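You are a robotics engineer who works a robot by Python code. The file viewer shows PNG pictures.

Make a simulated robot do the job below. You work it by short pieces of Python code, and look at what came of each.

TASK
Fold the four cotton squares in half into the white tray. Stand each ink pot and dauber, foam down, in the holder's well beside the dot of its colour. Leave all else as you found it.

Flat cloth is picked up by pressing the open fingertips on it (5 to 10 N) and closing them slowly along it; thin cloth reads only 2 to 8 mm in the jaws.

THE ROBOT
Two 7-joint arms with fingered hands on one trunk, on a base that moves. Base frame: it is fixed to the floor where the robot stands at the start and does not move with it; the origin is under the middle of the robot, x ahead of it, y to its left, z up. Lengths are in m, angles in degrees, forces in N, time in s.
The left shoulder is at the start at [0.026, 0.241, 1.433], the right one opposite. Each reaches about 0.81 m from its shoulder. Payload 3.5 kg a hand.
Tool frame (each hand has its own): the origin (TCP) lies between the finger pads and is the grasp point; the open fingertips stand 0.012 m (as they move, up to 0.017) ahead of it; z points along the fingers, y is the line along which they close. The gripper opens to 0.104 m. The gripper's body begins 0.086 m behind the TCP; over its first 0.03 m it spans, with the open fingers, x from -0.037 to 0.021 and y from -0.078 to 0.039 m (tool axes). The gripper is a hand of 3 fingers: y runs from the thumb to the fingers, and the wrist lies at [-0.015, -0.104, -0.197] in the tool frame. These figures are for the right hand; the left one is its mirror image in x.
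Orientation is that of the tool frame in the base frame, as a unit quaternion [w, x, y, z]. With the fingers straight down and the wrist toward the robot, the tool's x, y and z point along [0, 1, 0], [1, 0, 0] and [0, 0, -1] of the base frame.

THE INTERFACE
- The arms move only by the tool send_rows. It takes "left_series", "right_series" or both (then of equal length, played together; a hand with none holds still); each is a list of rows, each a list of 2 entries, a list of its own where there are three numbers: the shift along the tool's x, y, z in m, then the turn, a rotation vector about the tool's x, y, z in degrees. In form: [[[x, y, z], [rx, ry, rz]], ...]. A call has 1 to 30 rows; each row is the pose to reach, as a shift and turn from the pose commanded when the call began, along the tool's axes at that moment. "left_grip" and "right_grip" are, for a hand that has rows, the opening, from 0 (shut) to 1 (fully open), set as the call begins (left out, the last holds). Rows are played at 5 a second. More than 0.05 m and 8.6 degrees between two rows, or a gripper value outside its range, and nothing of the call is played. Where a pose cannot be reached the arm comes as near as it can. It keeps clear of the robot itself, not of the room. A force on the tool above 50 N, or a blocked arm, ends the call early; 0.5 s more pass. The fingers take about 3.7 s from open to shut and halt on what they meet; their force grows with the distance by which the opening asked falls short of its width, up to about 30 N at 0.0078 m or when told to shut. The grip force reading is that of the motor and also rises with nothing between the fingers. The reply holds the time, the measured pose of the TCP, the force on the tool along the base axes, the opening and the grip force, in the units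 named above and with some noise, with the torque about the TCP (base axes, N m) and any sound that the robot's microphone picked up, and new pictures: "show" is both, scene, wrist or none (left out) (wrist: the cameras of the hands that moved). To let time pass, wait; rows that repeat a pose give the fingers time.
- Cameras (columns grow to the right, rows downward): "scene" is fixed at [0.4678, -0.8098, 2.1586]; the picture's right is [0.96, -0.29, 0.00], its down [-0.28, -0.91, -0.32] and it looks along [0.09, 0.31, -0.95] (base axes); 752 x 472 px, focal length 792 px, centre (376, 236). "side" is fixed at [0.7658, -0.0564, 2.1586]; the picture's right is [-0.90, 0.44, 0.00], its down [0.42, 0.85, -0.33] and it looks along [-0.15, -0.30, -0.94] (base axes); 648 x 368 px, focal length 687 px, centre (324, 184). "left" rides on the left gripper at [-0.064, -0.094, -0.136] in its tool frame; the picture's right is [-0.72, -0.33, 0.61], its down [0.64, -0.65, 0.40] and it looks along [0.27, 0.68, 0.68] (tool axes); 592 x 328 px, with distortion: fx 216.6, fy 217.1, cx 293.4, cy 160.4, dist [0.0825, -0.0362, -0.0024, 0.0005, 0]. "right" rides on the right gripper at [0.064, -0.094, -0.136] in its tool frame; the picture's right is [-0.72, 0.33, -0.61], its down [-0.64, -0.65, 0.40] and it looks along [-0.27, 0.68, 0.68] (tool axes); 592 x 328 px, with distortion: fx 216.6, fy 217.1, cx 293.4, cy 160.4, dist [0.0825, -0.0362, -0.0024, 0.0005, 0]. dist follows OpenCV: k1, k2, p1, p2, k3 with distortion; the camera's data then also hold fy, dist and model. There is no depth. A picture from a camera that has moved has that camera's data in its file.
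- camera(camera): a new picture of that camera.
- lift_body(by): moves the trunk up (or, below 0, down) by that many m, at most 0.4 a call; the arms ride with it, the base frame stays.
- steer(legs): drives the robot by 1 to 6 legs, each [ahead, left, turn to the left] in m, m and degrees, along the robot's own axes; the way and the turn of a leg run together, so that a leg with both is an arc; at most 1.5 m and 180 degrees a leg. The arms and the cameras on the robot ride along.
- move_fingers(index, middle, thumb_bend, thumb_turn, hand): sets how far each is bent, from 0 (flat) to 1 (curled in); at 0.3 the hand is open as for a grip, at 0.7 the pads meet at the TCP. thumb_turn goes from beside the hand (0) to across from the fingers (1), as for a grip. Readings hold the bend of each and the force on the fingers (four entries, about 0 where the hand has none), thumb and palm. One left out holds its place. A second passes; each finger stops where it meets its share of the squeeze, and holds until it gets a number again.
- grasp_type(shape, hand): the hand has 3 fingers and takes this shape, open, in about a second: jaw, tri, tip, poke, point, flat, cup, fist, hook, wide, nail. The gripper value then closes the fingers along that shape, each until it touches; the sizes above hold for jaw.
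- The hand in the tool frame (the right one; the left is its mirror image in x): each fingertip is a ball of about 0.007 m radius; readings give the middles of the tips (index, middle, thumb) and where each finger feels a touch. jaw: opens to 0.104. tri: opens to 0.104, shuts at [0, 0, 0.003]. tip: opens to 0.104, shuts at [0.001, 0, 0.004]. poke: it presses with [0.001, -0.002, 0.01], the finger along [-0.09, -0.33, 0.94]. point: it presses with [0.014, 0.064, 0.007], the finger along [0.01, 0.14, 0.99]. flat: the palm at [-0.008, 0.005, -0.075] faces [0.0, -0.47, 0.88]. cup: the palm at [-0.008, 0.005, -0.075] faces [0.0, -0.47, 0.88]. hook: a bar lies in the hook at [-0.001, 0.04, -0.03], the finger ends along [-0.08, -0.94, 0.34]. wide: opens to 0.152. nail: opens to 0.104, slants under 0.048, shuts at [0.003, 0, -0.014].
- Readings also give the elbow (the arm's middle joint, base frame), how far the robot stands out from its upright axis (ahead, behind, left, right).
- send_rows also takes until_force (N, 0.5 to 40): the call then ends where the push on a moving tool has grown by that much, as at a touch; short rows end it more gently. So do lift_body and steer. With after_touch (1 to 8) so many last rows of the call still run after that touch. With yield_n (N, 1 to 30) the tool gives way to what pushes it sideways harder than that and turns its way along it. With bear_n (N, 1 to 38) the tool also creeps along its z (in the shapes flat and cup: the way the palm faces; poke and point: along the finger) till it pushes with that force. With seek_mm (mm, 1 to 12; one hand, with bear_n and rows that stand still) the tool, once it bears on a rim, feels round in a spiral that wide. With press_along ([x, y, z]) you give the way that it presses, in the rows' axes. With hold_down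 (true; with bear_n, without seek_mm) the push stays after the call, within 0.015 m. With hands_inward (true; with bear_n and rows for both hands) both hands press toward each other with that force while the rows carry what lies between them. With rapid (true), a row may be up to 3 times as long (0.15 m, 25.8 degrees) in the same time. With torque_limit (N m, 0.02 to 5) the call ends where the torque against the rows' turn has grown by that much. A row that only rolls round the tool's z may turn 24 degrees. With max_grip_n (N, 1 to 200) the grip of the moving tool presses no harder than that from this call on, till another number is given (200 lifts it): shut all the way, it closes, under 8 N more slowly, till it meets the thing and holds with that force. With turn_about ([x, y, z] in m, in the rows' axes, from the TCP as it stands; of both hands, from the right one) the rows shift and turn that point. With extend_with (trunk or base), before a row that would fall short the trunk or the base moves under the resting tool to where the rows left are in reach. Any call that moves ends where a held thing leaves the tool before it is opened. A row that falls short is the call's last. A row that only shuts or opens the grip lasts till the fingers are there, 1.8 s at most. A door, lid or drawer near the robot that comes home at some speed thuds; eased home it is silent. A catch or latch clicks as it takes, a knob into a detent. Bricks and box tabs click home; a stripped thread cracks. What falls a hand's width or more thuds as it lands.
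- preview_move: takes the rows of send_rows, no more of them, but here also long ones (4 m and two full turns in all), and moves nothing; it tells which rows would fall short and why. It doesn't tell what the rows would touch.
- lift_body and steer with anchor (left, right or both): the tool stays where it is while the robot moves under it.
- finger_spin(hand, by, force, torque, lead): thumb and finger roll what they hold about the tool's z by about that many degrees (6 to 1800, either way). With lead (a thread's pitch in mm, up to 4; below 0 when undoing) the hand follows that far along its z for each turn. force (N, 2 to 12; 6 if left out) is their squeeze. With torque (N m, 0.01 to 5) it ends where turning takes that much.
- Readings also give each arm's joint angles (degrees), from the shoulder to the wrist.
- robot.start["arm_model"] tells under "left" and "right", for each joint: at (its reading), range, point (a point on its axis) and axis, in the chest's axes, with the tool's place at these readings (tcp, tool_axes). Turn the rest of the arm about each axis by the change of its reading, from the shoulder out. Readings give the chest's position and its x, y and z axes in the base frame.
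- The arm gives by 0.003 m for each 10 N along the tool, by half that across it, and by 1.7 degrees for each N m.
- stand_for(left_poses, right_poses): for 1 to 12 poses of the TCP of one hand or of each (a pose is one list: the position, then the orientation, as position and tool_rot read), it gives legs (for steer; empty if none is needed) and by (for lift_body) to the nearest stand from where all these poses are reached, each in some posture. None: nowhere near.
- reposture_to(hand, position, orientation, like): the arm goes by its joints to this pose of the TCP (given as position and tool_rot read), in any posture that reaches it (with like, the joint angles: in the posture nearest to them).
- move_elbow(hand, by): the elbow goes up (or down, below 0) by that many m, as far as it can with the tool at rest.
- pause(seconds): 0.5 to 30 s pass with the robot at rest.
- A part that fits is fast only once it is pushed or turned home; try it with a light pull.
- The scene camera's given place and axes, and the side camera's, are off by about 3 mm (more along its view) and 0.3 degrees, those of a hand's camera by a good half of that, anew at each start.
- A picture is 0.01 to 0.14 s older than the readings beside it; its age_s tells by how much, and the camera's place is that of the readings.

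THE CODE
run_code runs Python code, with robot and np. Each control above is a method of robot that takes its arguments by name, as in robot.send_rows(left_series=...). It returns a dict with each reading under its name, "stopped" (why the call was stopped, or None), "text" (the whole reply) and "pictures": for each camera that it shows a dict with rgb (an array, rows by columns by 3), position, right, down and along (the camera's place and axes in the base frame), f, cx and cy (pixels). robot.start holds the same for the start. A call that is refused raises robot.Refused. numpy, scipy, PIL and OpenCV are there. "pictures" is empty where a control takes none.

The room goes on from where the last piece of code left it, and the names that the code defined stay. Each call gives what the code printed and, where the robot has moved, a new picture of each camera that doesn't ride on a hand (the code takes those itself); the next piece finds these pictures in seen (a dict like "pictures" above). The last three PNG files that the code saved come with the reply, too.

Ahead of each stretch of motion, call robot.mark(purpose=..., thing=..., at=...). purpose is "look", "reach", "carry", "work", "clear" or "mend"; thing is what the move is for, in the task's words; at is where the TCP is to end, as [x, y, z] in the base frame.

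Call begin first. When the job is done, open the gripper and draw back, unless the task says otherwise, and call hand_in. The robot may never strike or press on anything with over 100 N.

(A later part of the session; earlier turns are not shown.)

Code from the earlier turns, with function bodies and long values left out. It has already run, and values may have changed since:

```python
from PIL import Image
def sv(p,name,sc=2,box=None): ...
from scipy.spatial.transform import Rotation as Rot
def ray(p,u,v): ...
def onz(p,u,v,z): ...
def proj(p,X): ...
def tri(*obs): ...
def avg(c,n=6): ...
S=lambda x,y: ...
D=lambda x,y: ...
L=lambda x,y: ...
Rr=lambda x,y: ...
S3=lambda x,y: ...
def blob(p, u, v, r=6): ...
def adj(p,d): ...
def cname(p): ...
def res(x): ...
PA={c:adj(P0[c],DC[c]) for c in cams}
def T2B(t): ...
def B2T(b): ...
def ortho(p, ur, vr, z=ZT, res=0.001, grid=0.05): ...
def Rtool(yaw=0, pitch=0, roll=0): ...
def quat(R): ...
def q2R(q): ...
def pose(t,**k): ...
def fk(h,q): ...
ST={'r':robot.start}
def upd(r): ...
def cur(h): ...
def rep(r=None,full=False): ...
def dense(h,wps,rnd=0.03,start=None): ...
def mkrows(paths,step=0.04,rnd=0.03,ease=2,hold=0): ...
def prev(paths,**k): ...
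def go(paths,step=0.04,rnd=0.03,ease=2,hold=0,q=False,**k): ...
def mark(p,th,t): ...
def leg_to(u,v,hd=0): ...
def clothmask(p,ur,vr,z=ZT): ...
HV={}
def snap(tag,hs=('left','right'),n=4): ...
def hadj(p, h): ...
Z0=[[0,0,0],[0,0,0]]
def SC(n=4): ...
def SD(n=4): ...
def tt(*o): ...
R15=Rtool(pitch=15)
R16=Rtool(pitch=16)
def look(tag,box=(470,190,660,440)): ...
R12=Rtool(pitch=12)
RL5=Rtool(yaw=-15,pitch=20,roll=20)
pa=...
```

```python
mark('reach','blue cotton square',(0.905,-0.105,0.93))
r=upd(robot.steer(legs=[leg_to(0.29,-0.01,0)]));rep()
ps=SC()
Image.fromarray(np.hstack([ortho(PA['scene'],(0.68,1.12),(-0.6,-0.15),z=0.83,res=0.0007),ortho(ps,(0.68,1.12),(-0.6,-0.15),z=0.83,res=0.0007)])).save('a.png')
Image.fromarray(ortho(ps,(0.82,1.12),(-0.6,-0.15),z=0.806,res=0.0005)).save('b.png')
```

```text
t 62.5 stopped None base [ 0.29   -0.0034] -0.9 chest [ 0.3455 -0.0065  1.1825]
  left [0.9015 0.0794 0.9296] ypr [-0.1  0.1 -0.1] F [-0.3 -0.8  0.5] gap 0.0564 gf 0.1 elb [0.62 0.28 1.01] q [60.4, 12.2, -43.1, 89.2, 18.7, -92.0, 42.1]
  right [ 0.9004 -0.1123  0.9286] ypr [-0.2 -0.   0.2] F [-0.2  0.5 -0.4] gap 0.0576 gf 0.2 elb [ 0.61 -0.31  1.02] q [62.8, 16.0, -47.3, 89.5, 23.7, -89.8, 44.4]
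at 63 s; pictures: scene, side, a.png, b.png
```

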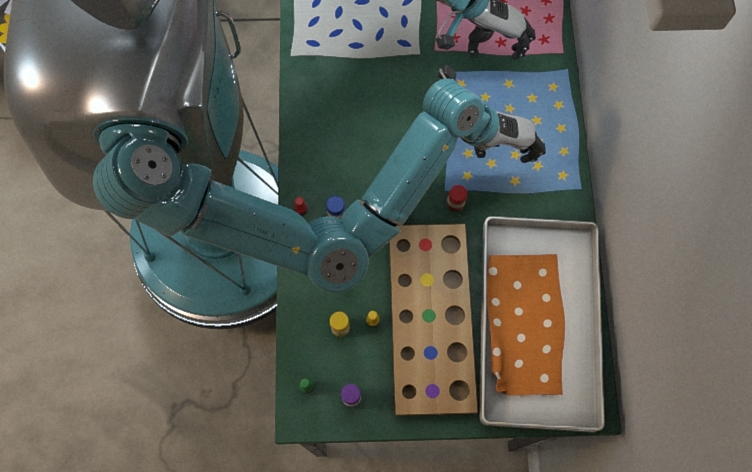

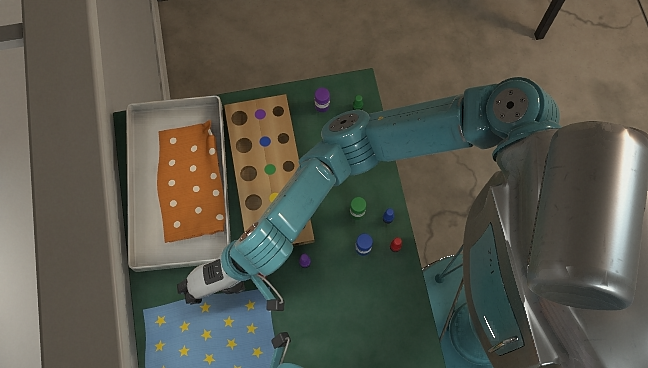

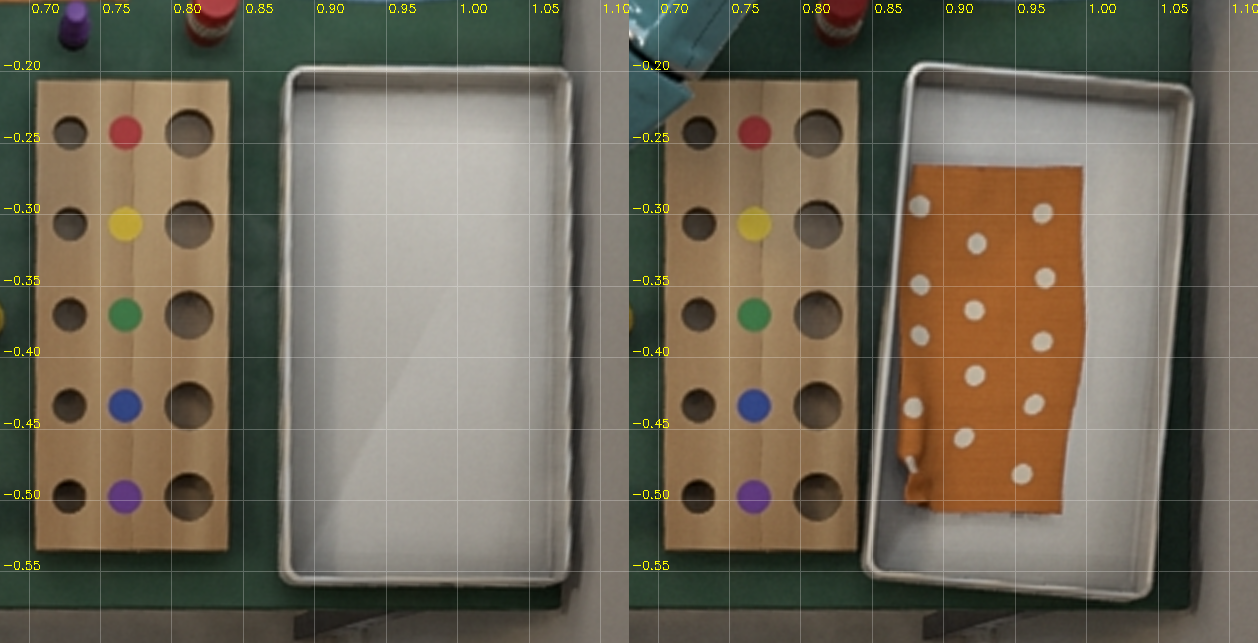

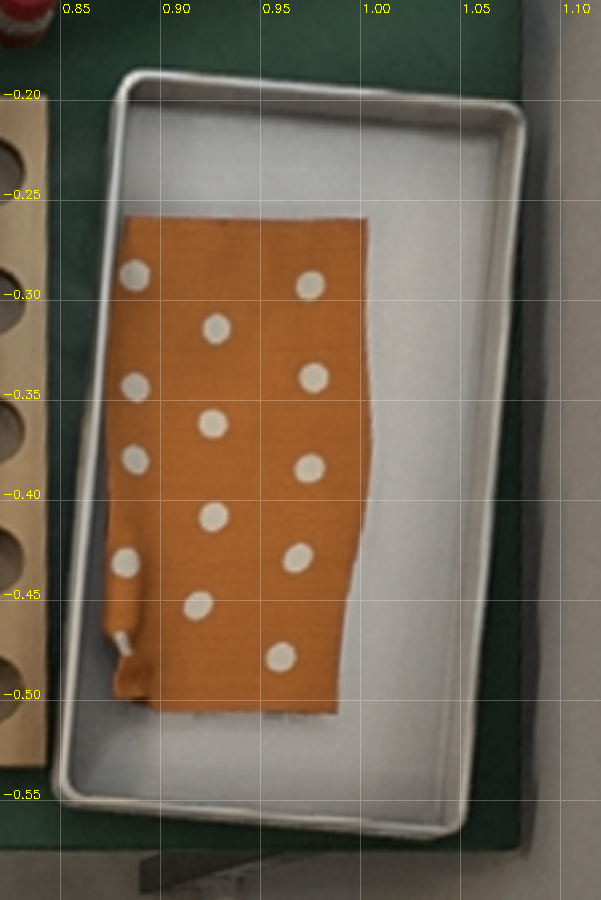

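```python
RPn=Rtool(pitch=-1)
mark('reach','blue cotton square',(0.9385,-0.105,0.812))
go({'left':[((0.9395,0.085,0.87),RPn),((0.9395,0.085,0.816),RPn)],'right':[((0.9385,-0.105,0.87),RPn),((0.9385,-0.105,0.816),RPn)]},step=0.025,ease=2,q=True)
r=upd(robot.send_rows(left_series=[Z0]*3,right_series=[Z0]*3,bear_n=5));rep(full=True)
mark('work','blue cotton square',(0.9385,-0.105,0.812))
r=upd(robot.send_rows(left_series=[Z0],right_series=[Z0],bear_n=5,left_grip=0.18,right_grip=0.18,max_grip_n=7));rep(full=True)
snap('s16',n=1);sv(HV['s16','left'],'a.png');sv(HV['s16','right'],'b.png')
```

```text
t 65.3 stopped None base [ 0.2899 -0.0029] -0.9 chest [ 0.3446 -0.0058  1.1827]
  left [0.9395 0.0855 0.8122] ypr [-0.1 -0.8  0.1] F [ 0.1 -0.4  2.6] gap 0.0564 gf 0.0 elb [0.6  0.25 0.99] q [56.3, 8.1, -45.1, 66.0, 14.6, -69.5, 39.1]
     [0.0, 0.0, 0.0, 0.0, 0.0, 0.1] [[-0.0053, 0.0352, 0.0037], [0.0108, 0.0355, 0.0023], [-0.0001, -0.0369, 0.0033]]
  right [ 0.9388 -0.1042  0.8142] ypr [-0.1 -0.7  0.1] F [0.  0.2 3.9] gap 0.058 gf 0.1 elb [ 0.61 -0.28  1.  ] q [58.7, 9.4, -50.1, 65.5, 18.1, -68.3, 41.5]
     [0.0, 0.0, 0.0, 0.0, 0.0, 0.1] [[0.0062, 0.0367, 0.0048], [-0.0109, 0.0359, 0.0046], [0.0001, -0.037, 0.003]]
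   ["left joints allow a turn about the tool's z of: [70.0, -50.0]", "right joints allow a turn about the tool's z of: [50.0, -60.0]"]
t 67.1 stopped stopped in row 1 (right hand): the held thing left the tool; the commanded pose is now the measured one base [ 0.2899 -0.0029] -0.9 chest [ 0.345  -0.0057  1.1826]
  left [0.9397 0.0861 0.8112] ypr [-0.1 -0.7 -0. ] F [ 0.6 -0.6  1.1] gap 0.0208 gf 6.6 elb [0.6  0.25 0.99] q [56.1, 8.2, -45.1, 66.2, 14.5, -69.4, 39.1]
     [0.1, 0.0, 0.0, 0.0, 0.0, 0.0] [[-0.0062, 0.0144, 0.003], [0.0118, 0.0166, 0.0033], [0.0001, -0.0113, 0.0008]]
  right [ 0.94   -0.1038  0.8145] ypr [-0.1 -0.4  0.2] F [ 0.7 -0.2  2.3] gap 0.0168 gf 7.2 elb [ 0.61 -0.28  1.  ] q [58.8, 9.3, -50.0, 65.4, 18.1, -68.1, 41.5]
     [0.1, 0.0, 0.1, 0.0, 0.0, 0.0] [[0.0064, 0.0183, 0.0045], [-0.0107, 0.0157, 0.0045], [-0.0003, -0.0168, 0.0031]]
   ["left joints allow a turn about the tool's z of: [70.0, -50.0]", "right joints allow a turn about the tool's z of: [50.0, -60.0]", 'stopped in row 1 (right hand): the held thing left the tool; the commanded pose is now the measured one']
at 67 s; pictures: scene, side, a.png, b.png
```

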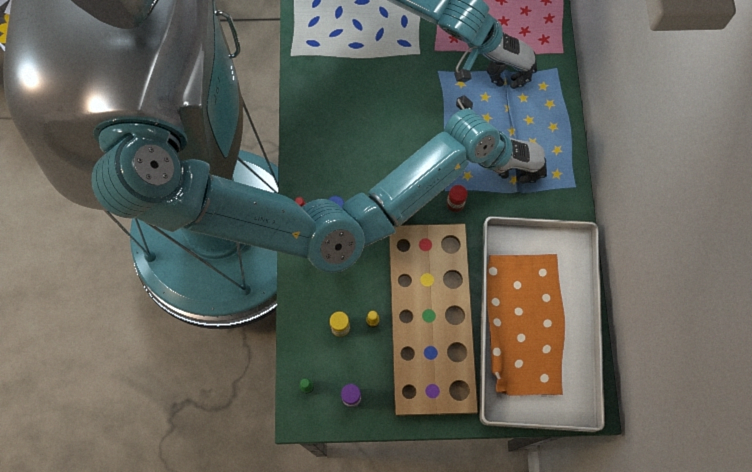

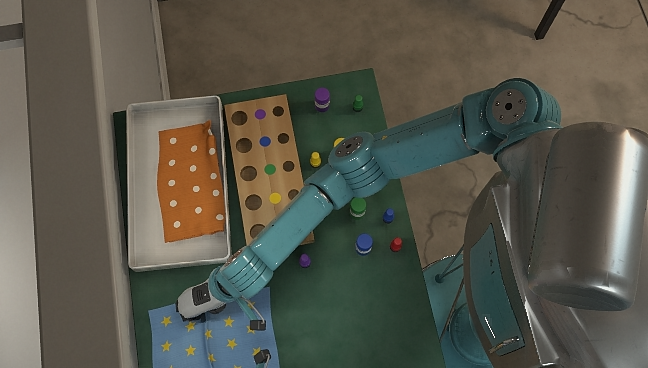

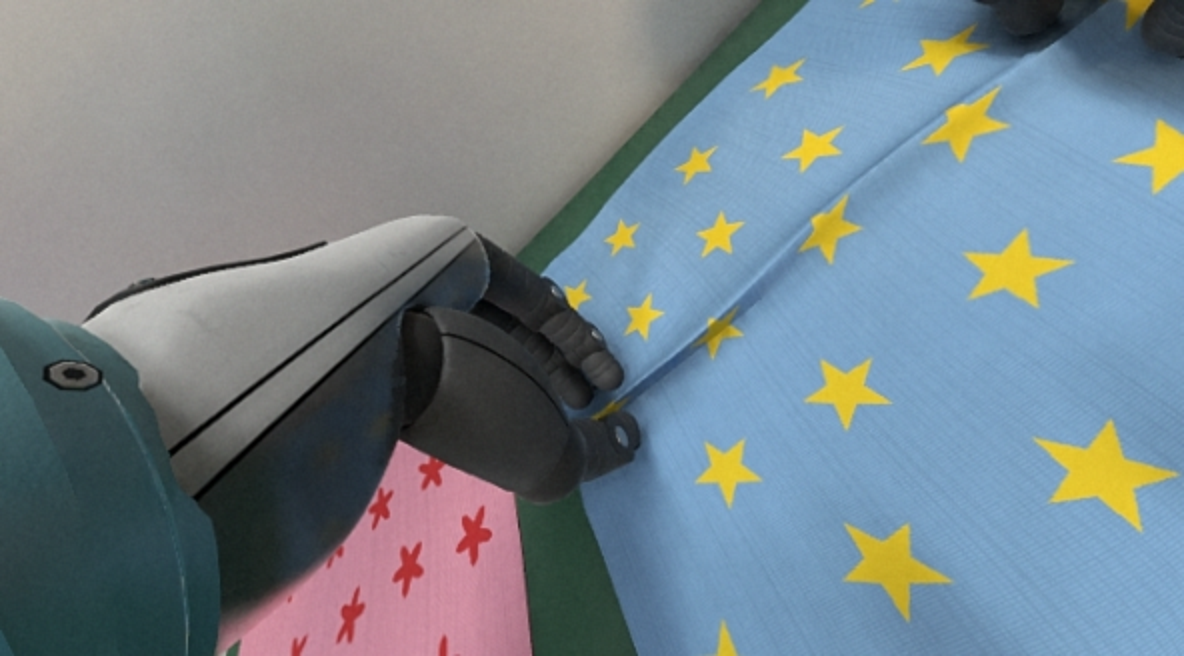

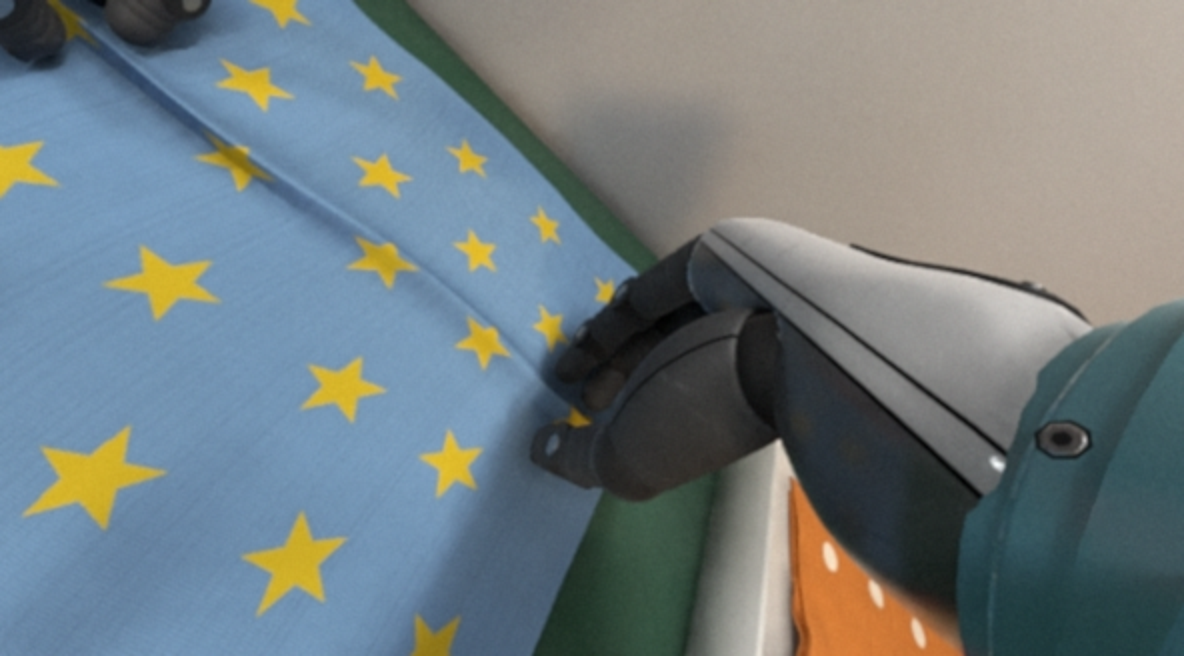

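```python
RPn=Rtool(pitch=-2)
mark('mend','blue cotton square',(0.935,-0.105,0.812))
go({'left':[((0.933,0.085,0.819),RPn)],'right':[((0.935,-0.105,0.821),RPn)]},ease=0,hold=6,left_grip=0.58,right_grip=0.58,q=True)
r=upd(robot.send_rows(left_series=[Z0]*7,right_series=[Z0]*7,bear_n=9));rep(full=True)
snap('s17',n=1);sv(HV['s17','left'],'a.png');sv(HV['s17','right'],'b.png')
```

```text
t 70.7 stopped None base [ 0.2899 -0.0029] -0.9 chest [ 0.3431 -0.0056  1.1828]
  left [0.9336 0.0856 0.8122] ypr [ 0. -1.  0.] F [-1.4  2.4  9. ] gap 0.0604 gf 0.1 elb [0.6  0.26 0.99] q [55.6, 8.3, -44.9, 67.4, 14.3, -70.6, 39.4]
     [0.0, 0.1, 0.0, 0.1, 0.0, 0.0] [[-0.0065, 0.0364, 0.0043], [0.0107, 0.0377, 0.0038], [0.0, -0.0377, 0.0037]]
  right [ 0.9349 -0.1046  0.8146] ypr [-0.2 -0.9  0.1] F [-1.9 -2.2 11.3] gap 0.06 gf 0.1 elb [ 0.6  -0.28  1.  ] q [58.4, 9.5, -49.8, 66.1, 18.2, -69.0, 41.5]
     [0.1, 0.0, 0.0, 0.0, 0.1, 0.0] [[0.0058, 0.0356, 0.0054], [-0.0107, 0.0363, 0.0046], [0.0002, -0.0386, 0.0029]]
   ["left joints allow a turn about the tool's z of: [70.0, -60.0]", "right joints allow a turn about the tool's z of: [50.0, -60.0]"]
at 71 s; pictures: scene, side, a.png, b.png
```

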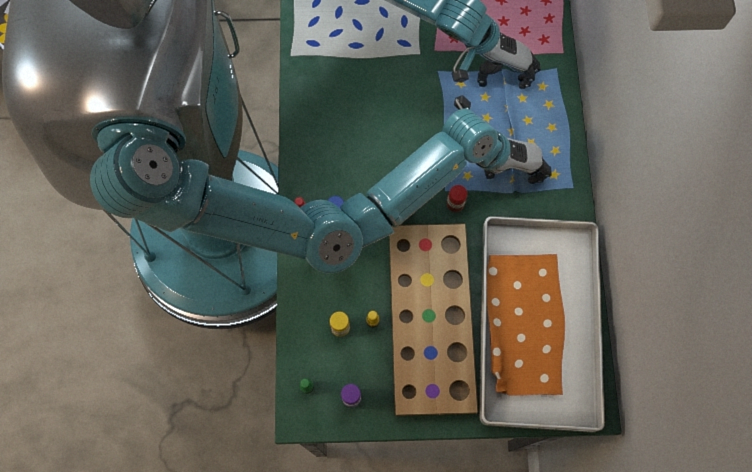

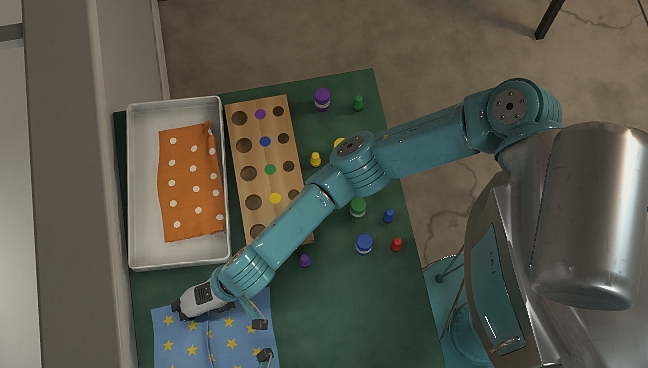

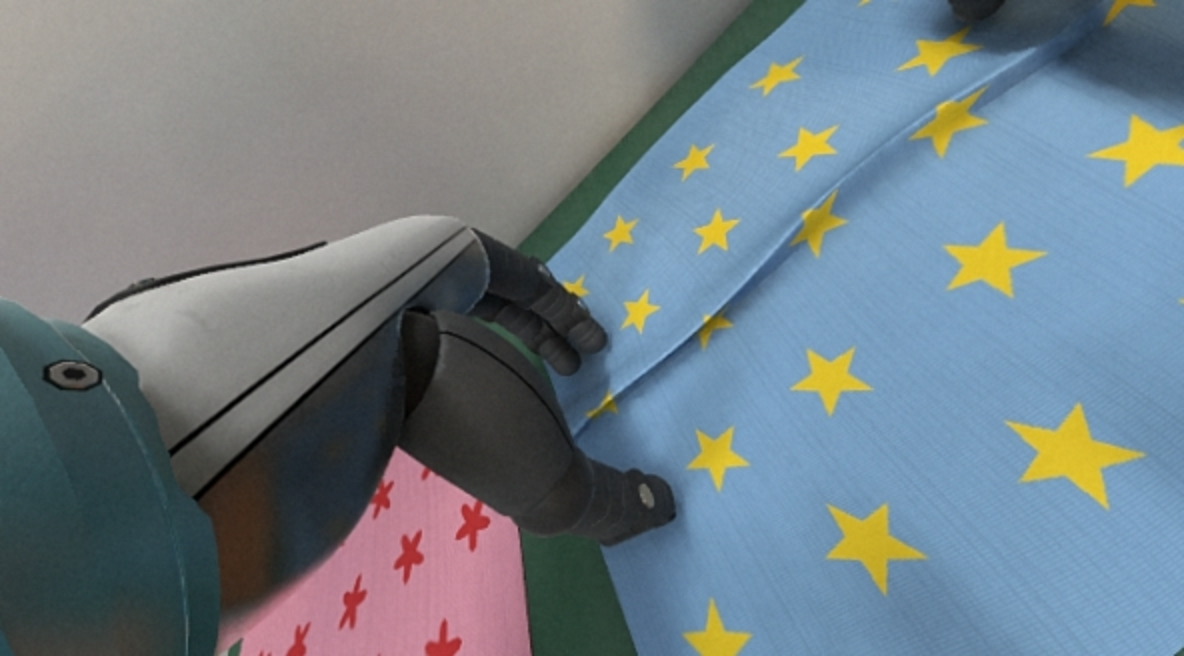

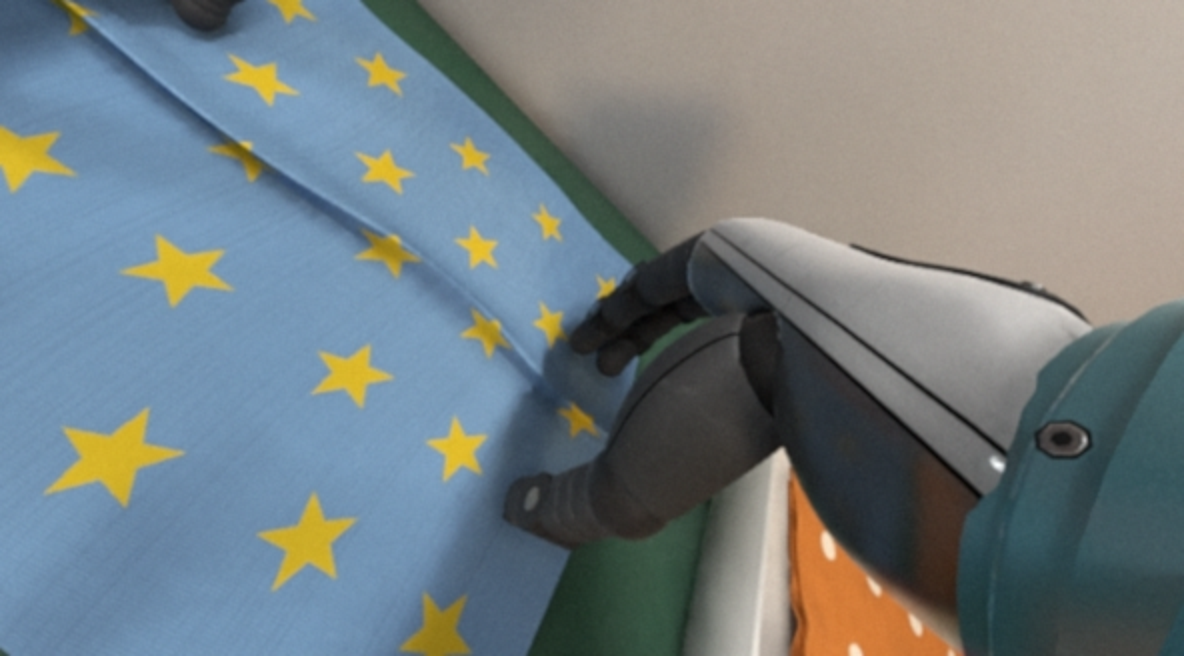

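```python
def load(r=None):
    r=r or ST['r']
    for h in('left','right'):
        F=B2T(r.get(h+'_mean force',r[h+'_force']));Mo=B2T(r[h+'_moment'])
        print(h,'F',F,'M',Mo,'centre of load du',round((-Mo[1]-0.011*F[0])/F[2],4),'dv',round((Mo[0]-0.011*F[1])/F[2],4))
load()
```

```text
left F [-0.7427  1.0214  6.61  ] M [ 0.0529 -0.3483  0.1   ] centre of load du 0.0539 dv 0.0063
right F [-0.1984 -1.0275  6.63  ] M [-0.0857 -0.334  -0.03  ] centre of load du 0.0507 dv -0.0112
at 71 s; pictures: none, as the robot has not moved
```

```python
rv=np.degrees(Rot.from_matrix(Rtool(pitch=-2).T@Rtool(pitch=1.5)).as_rotvec());print(rv)
rows=[[[0,0,0.0005*k/2],list(map(float,rv*k/2))] for k in(1,2,2,2,2,2)]
r=upd(robot.send_rows(left_series=rows,right_series=rows,bear_n=8));rep(full=True);load()
```

```text
[-3.5 -0.   0. ]
t 72.7 stopped None base [ 0.2899 -0.0029] -0.9 chest [ 0.3438 -0.0057  1.1827]
  left [0.933  0.0851 0.8122] ypr [ 0.   1.4 -0.1] F [-0.5  1.3  7.3] gap 0.06 gf 0.0 elb [0.6  0.26 0.98] q [53.9, 9.3, -45.3, 70.4, 12.1, -69.6, 41.1]
     [0.0, 0.0, 0.0, 0.0, 0.0, 0.1] [[-0.0065, 0.0364, 0.0043], [0.0107, 0.0377, 0.0038], [0.0008, -0.0388, 0.0028]]
  right [ 0.9343 -0.1045  0.814 ] ypr [ 0.   1.1 -0. ] F [ 0.6 -0.6  8.7] gap 0.0604 gf 0.1 elb [ 0.6  -0.28  1.  ] q [57.0, 10.5, -50.1, 68.8, 16.2, -68.1, 42.8]
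     [0.0, 0.0, 0.1, 0.1, 1.2, 0.0] [[0.006, 0.0366, 0.0038], [-0.0107, 0.038, 0.0041], [-0.0009, -0.0377, 0.0029]]
   ["left joints allow a turn about the tool's z of: [70.0, -60.0]", "right joints allow a turn about the tool's z of: [60.0, -70.0]"]
left F [-0.01    0.7639  8.25  ] M [-0.046   0.2465 -0.05  ] centre of load du -0.0299 dv -0.0066
right F [ 0.154  -0.1862  8.72  ] M [-0.0476  0.329   0.03  ] centre of load du -0.0379 dv -0.0052
at 73 s; pictures: scene, side
```

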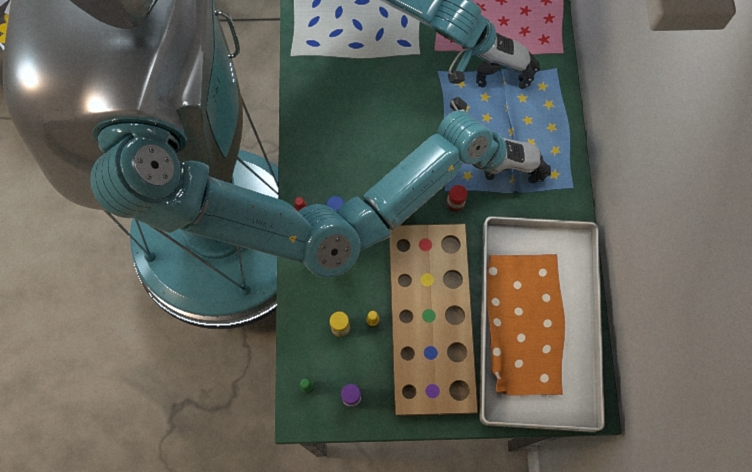

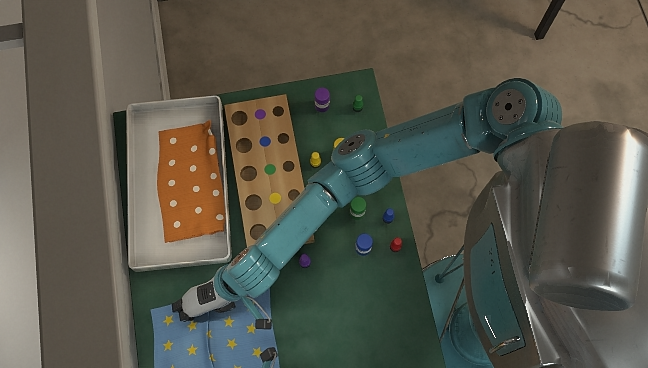

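```python
mark('work','blue cotton square',(0.934,-0.105,0.813))
rows=[[[0,0,0],[1.1,0,0]]]*10
r=upd(robot.send_rows(left_series=rows,right_series=rows,bear_n=8,left_grip=0.15,right_grip=0.15,max_grip_n=7.5));rep(full=True);load()
snap('s18',n=1);sv(HV['s18','left'],'a.png');sv(HV['s18','right'],'b.png')
```

```text
t 75.2 stopped None base [ 0.2899 -0.0029] -0.9 chest [ 0.3431 -0.0057  1.1827]
  left [0.9312 0.0846 0.8108] ypr [-0.1  0.3 -0.1] F [-4.4 -0.4  7.5] gap 0.0168 gf 6.9 elb [0.6  0.26 0.98] q [54.3, 8.9, -45.1, 69.5, 13.0, -70.0, 40.4]
     [0.1, 0.0, 0.1, 0.0, 1.7, 0.1] [[-0.0052, 0.0053, 0.0025], [0.0107, 0.0105, 0.0025], [-0.0007, -0.0162, 0.0019]]
  right [ 0.9324 -0.1038  0.8131] ypr [0.2 0.1 0.2] F [-4.8 -0.3  7.9] gap 0.02 gf 7.3 elb [ 0.6  -0.28  1.  ] q [57.4, 10.2, -49.9, 68.0, 17.3, -68.5, 42.0]
     [0.0, 0.0, 0.1, 0.0, 0.4, 0.0] [[0.0061, 0.0084, 0.0023], [-0.0107, 0.0139, 0.003], [0.0001, -0.0188, 0.0016]]
   ["left joints allow a turn about the tool's z of: [70.0, -60.0]", "right joints allow a turn about the tool's z of: [60.0, -70.0]"]
left F [-3.3073  0.0473  7.42  ] M [0.0513 0.2314 0.03  ] centre of load du -0.0263 dv 0.0068
right F [-3.3461 -0.0771  7.58  ] M [0.0242 0.2552 0.04  ] centre of load du -0.0288 dv 0.0033
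at 76 s; pictures: scene, side, a.png, b.png
```

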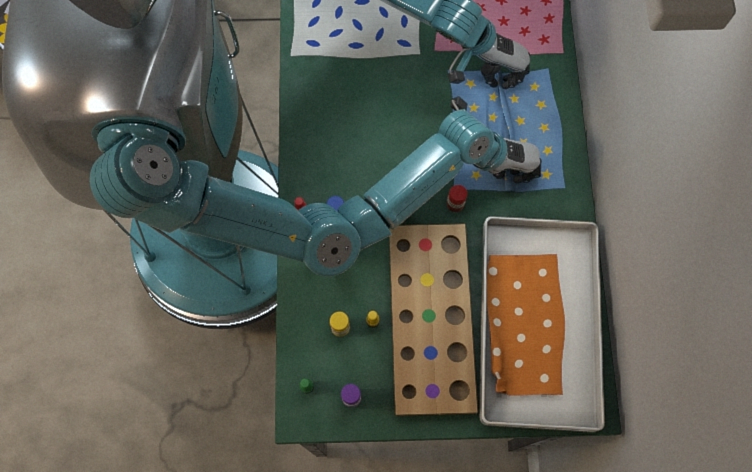

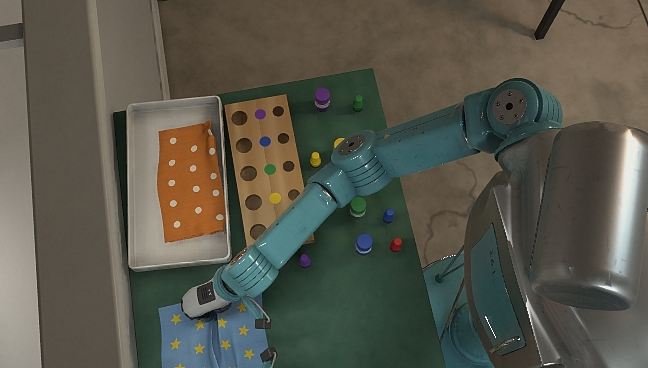

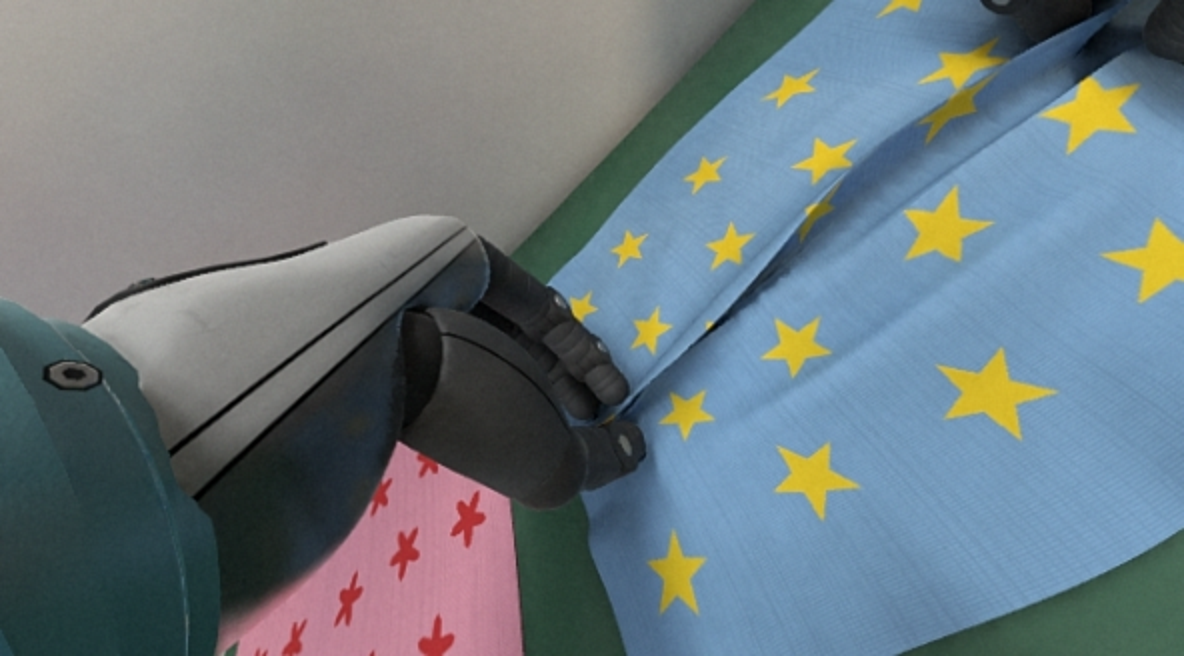

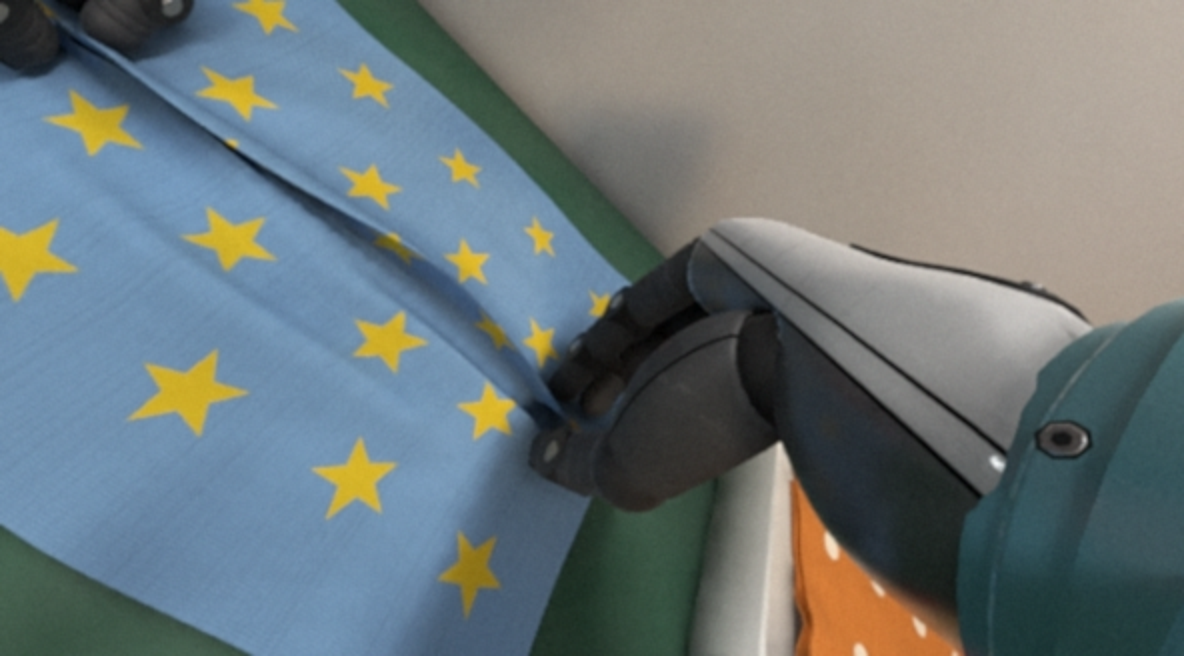

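```python
rows=[[[0,0,-0.001],[0,0,0]]]*6
r=upd(robot.send_rows(left_series=rows,right_series=rows,left_grip=0,right_grip=0,max_grip_n=11));rep(full=True);load()
snap('s19',n=1);sv(HV['s19','left'],'a.png',4,(200,100,450,300));sv(HV['s19','right'],'b.png',4,(150,100,400,300))
Image.fromarray(ortho(SC(2),(0.78,1.1),(-0.16,0.16),res=0.0005)).save('c.png')
```

```text
t 77.5 stopped None base [ 0.2899 -0.0029] -0.9 chest [ 0.344  -0.0057  1.1827]
  left [0.9328 0.0847 0.8114] ypr [-0.1  0.6 -0.2] F [-0.5  0.1  5.5] gap 0.0032 gf 11.2 elb [0.6  0.26 0.98] q [54.3, 9.0, -45.1, 69.6, 12.8, -69.9, 40.5]
     [0.0, 0.1, 0.0, 0.0, 0.3, 0.0] [[-0.006, 0.003, 0.0034], [0.011, 0.0052, 0.0026], [-0.0005, -0.0107, 0.0015]]
  right [ 0.9342 -0.104   0.8131] ypr [0.2 0.5 0.2] F [-0.4  0.9  6.2] gap 0.0032 gf 11.1 elb [ 0.6  -0.28  1.  ] q [57.2, 10.3, -50.0, 68.2, 17.0, -68.1, 42.2]
     [0.0, 0.0, 0.0, 0.0, 0.0, 0.1] [[0.0061, 0.0031, 0.0032], [-0.0111, 0.0038, 0.0027], [-0.0001, -0.0096, 0.0012]]
   ["left joints allow a turn about the tool's z of: [70.0, -60.0]", "right joints allow a turn about the tool's z of: [60.0, -70.0]"]
left F [-1.288  -0.2555  5.62  ] M [0.0089 0.0438 0.01  ] centre of load du -0.0053 dv 0.0021
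right F [-0.5246  0.407   5.2   ] M [ 0.0149 -0.0167  0.    ] centre of load du 0.0043 dv 0.002
at 78 s; pictures: scene, side, a.png, b.png, c.png
```

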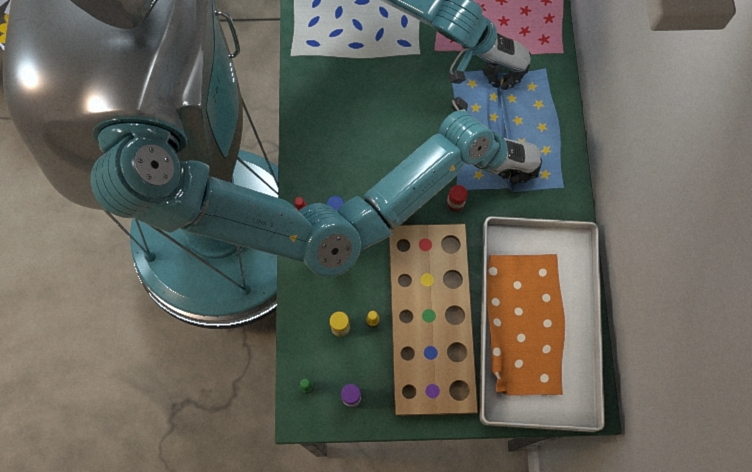

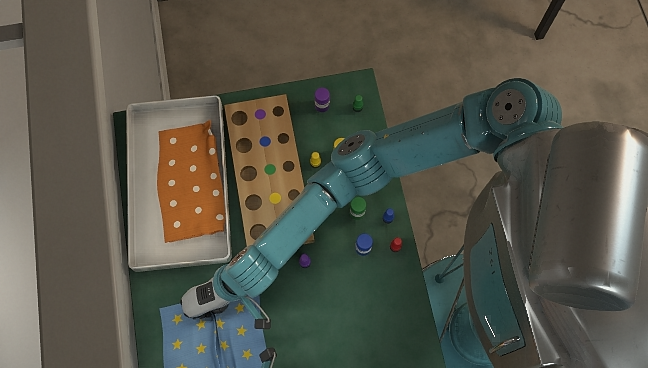

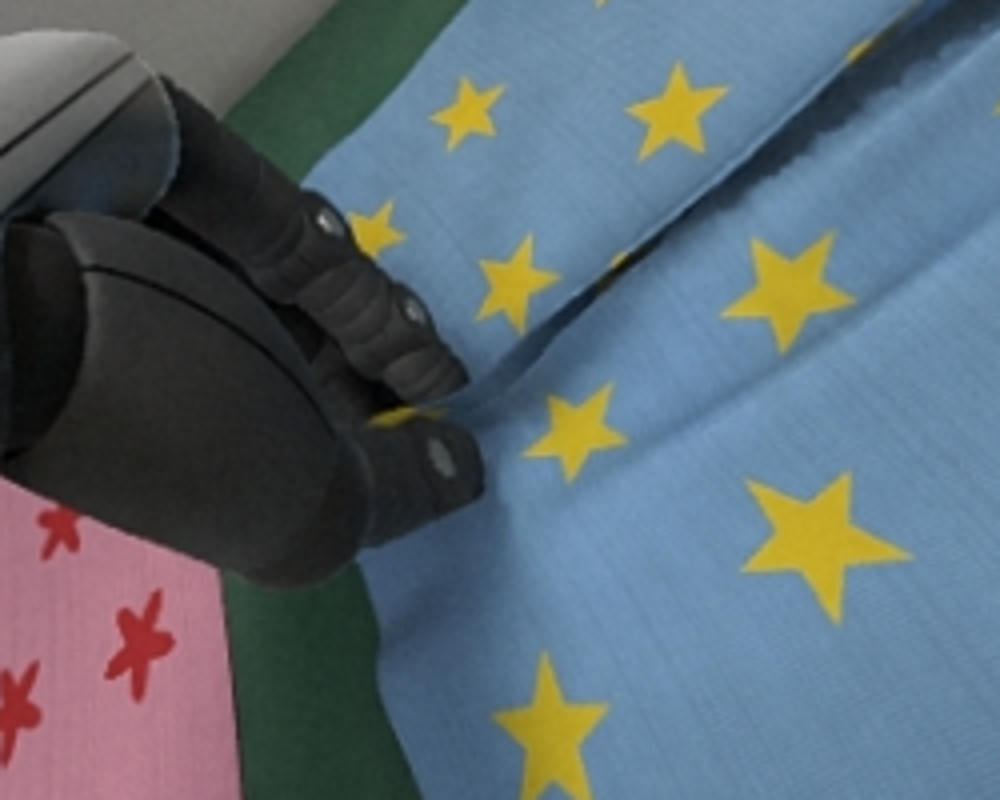

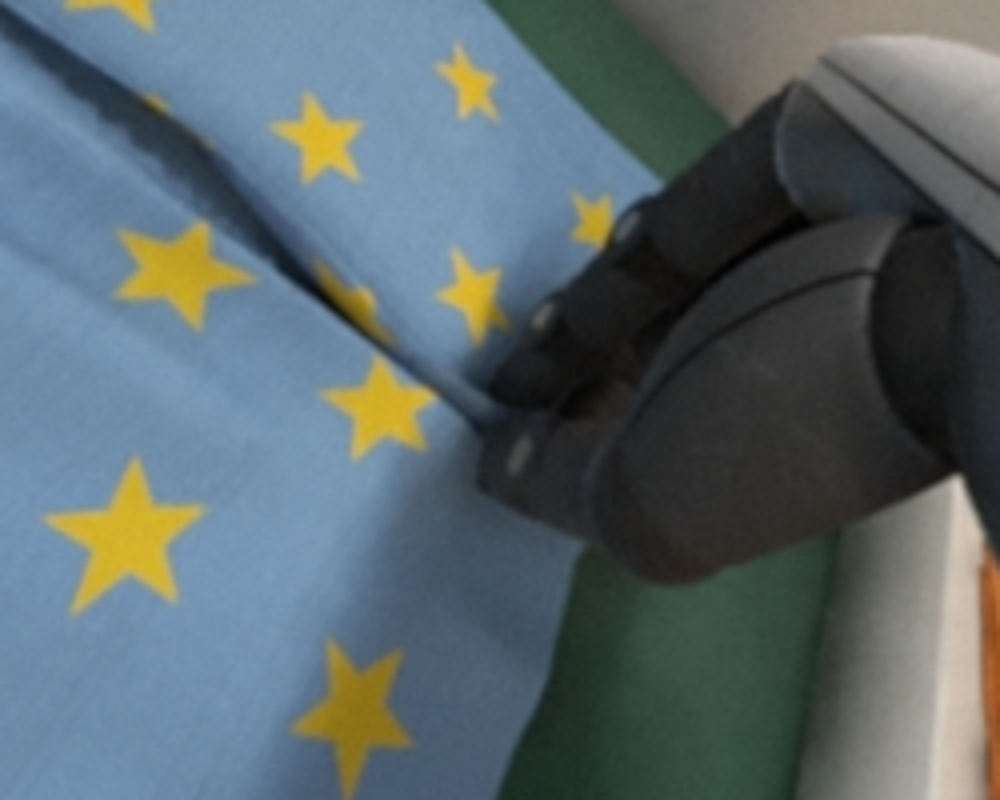

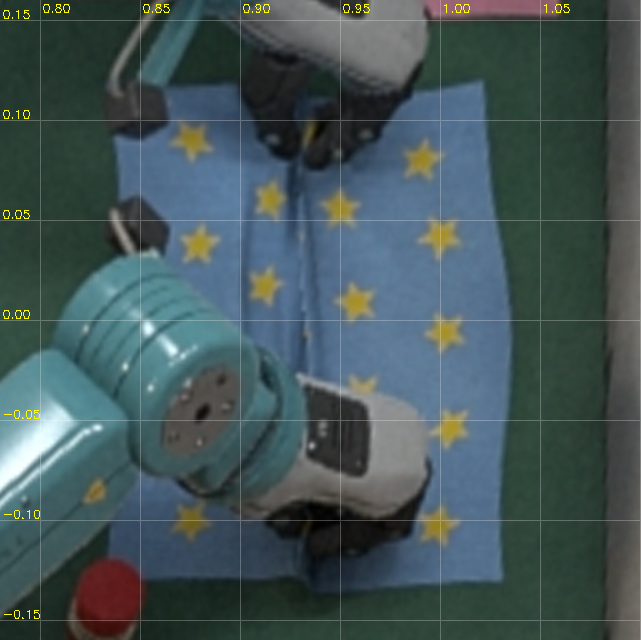

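```python
mark('work','blue cotton square',(0.935,-0.105,0.985))
go({'left':[((0.933,0.085,0.91),Rtool(pitch=4)),((0.94,0.086,0.985),R15)],'right':[((0.934,-0.104,0.91),Rtool(pitch=4)),((0.94,-0.105,0.985),R15)]},step=0.025,q=True);rep(full=True)
look('s20',(400,0,660,230))
```

```text
t 79.9 stopped None base [ 0.2899 -0.0029] -0.9 chest [ 0.3451 -0.0057  1.1827]
  left [0.9398 0.086  0.9817] ypr [-0.1 14.8  0.1] F [ 0.8 -0.2 -0.1] gap 0.0008 gf 10.8 elb [0.62 0.28 1.02] q [61.2, 13.2, -42.2, 92.6, 9.9, -84.7, 42.2]
     [0.0, 0.0, 0.0, 0.0, 0.0, 0.0] [[-0.0075, 0.0044, 0.0033], [0.0104, 0.0035, 0.0024], [-0.0012, -0.012, 0.0033]]
  right [ 0.9401 -0.105   0.9813] ypr [-0.3 14.9 -0.4] F [ 0.6 -0.  -0.1] gap 0.0024 gf 11.3 elb [ 0.62 -0.31  1.03] q [64.2, 15.1, -46.9, 91.4, 13.2, -83.2, 45.3]
     [0.1, 0.1, 0.1, 0.0, 0.0, 0.0] [[0.0061, 0.0031, 0.0032], [-0.0116, 0.0027, 0.0013], [0.0002, -0.0094, 0.0022]]
   ["left joints allow a turn about the tool's z of: [110.0, -90.0]", "right joints allow a turn about the tool's z of: [90.0, -110.0]"]
at 81 s; pictures: scene, side, a.png, b.png, c.png
```

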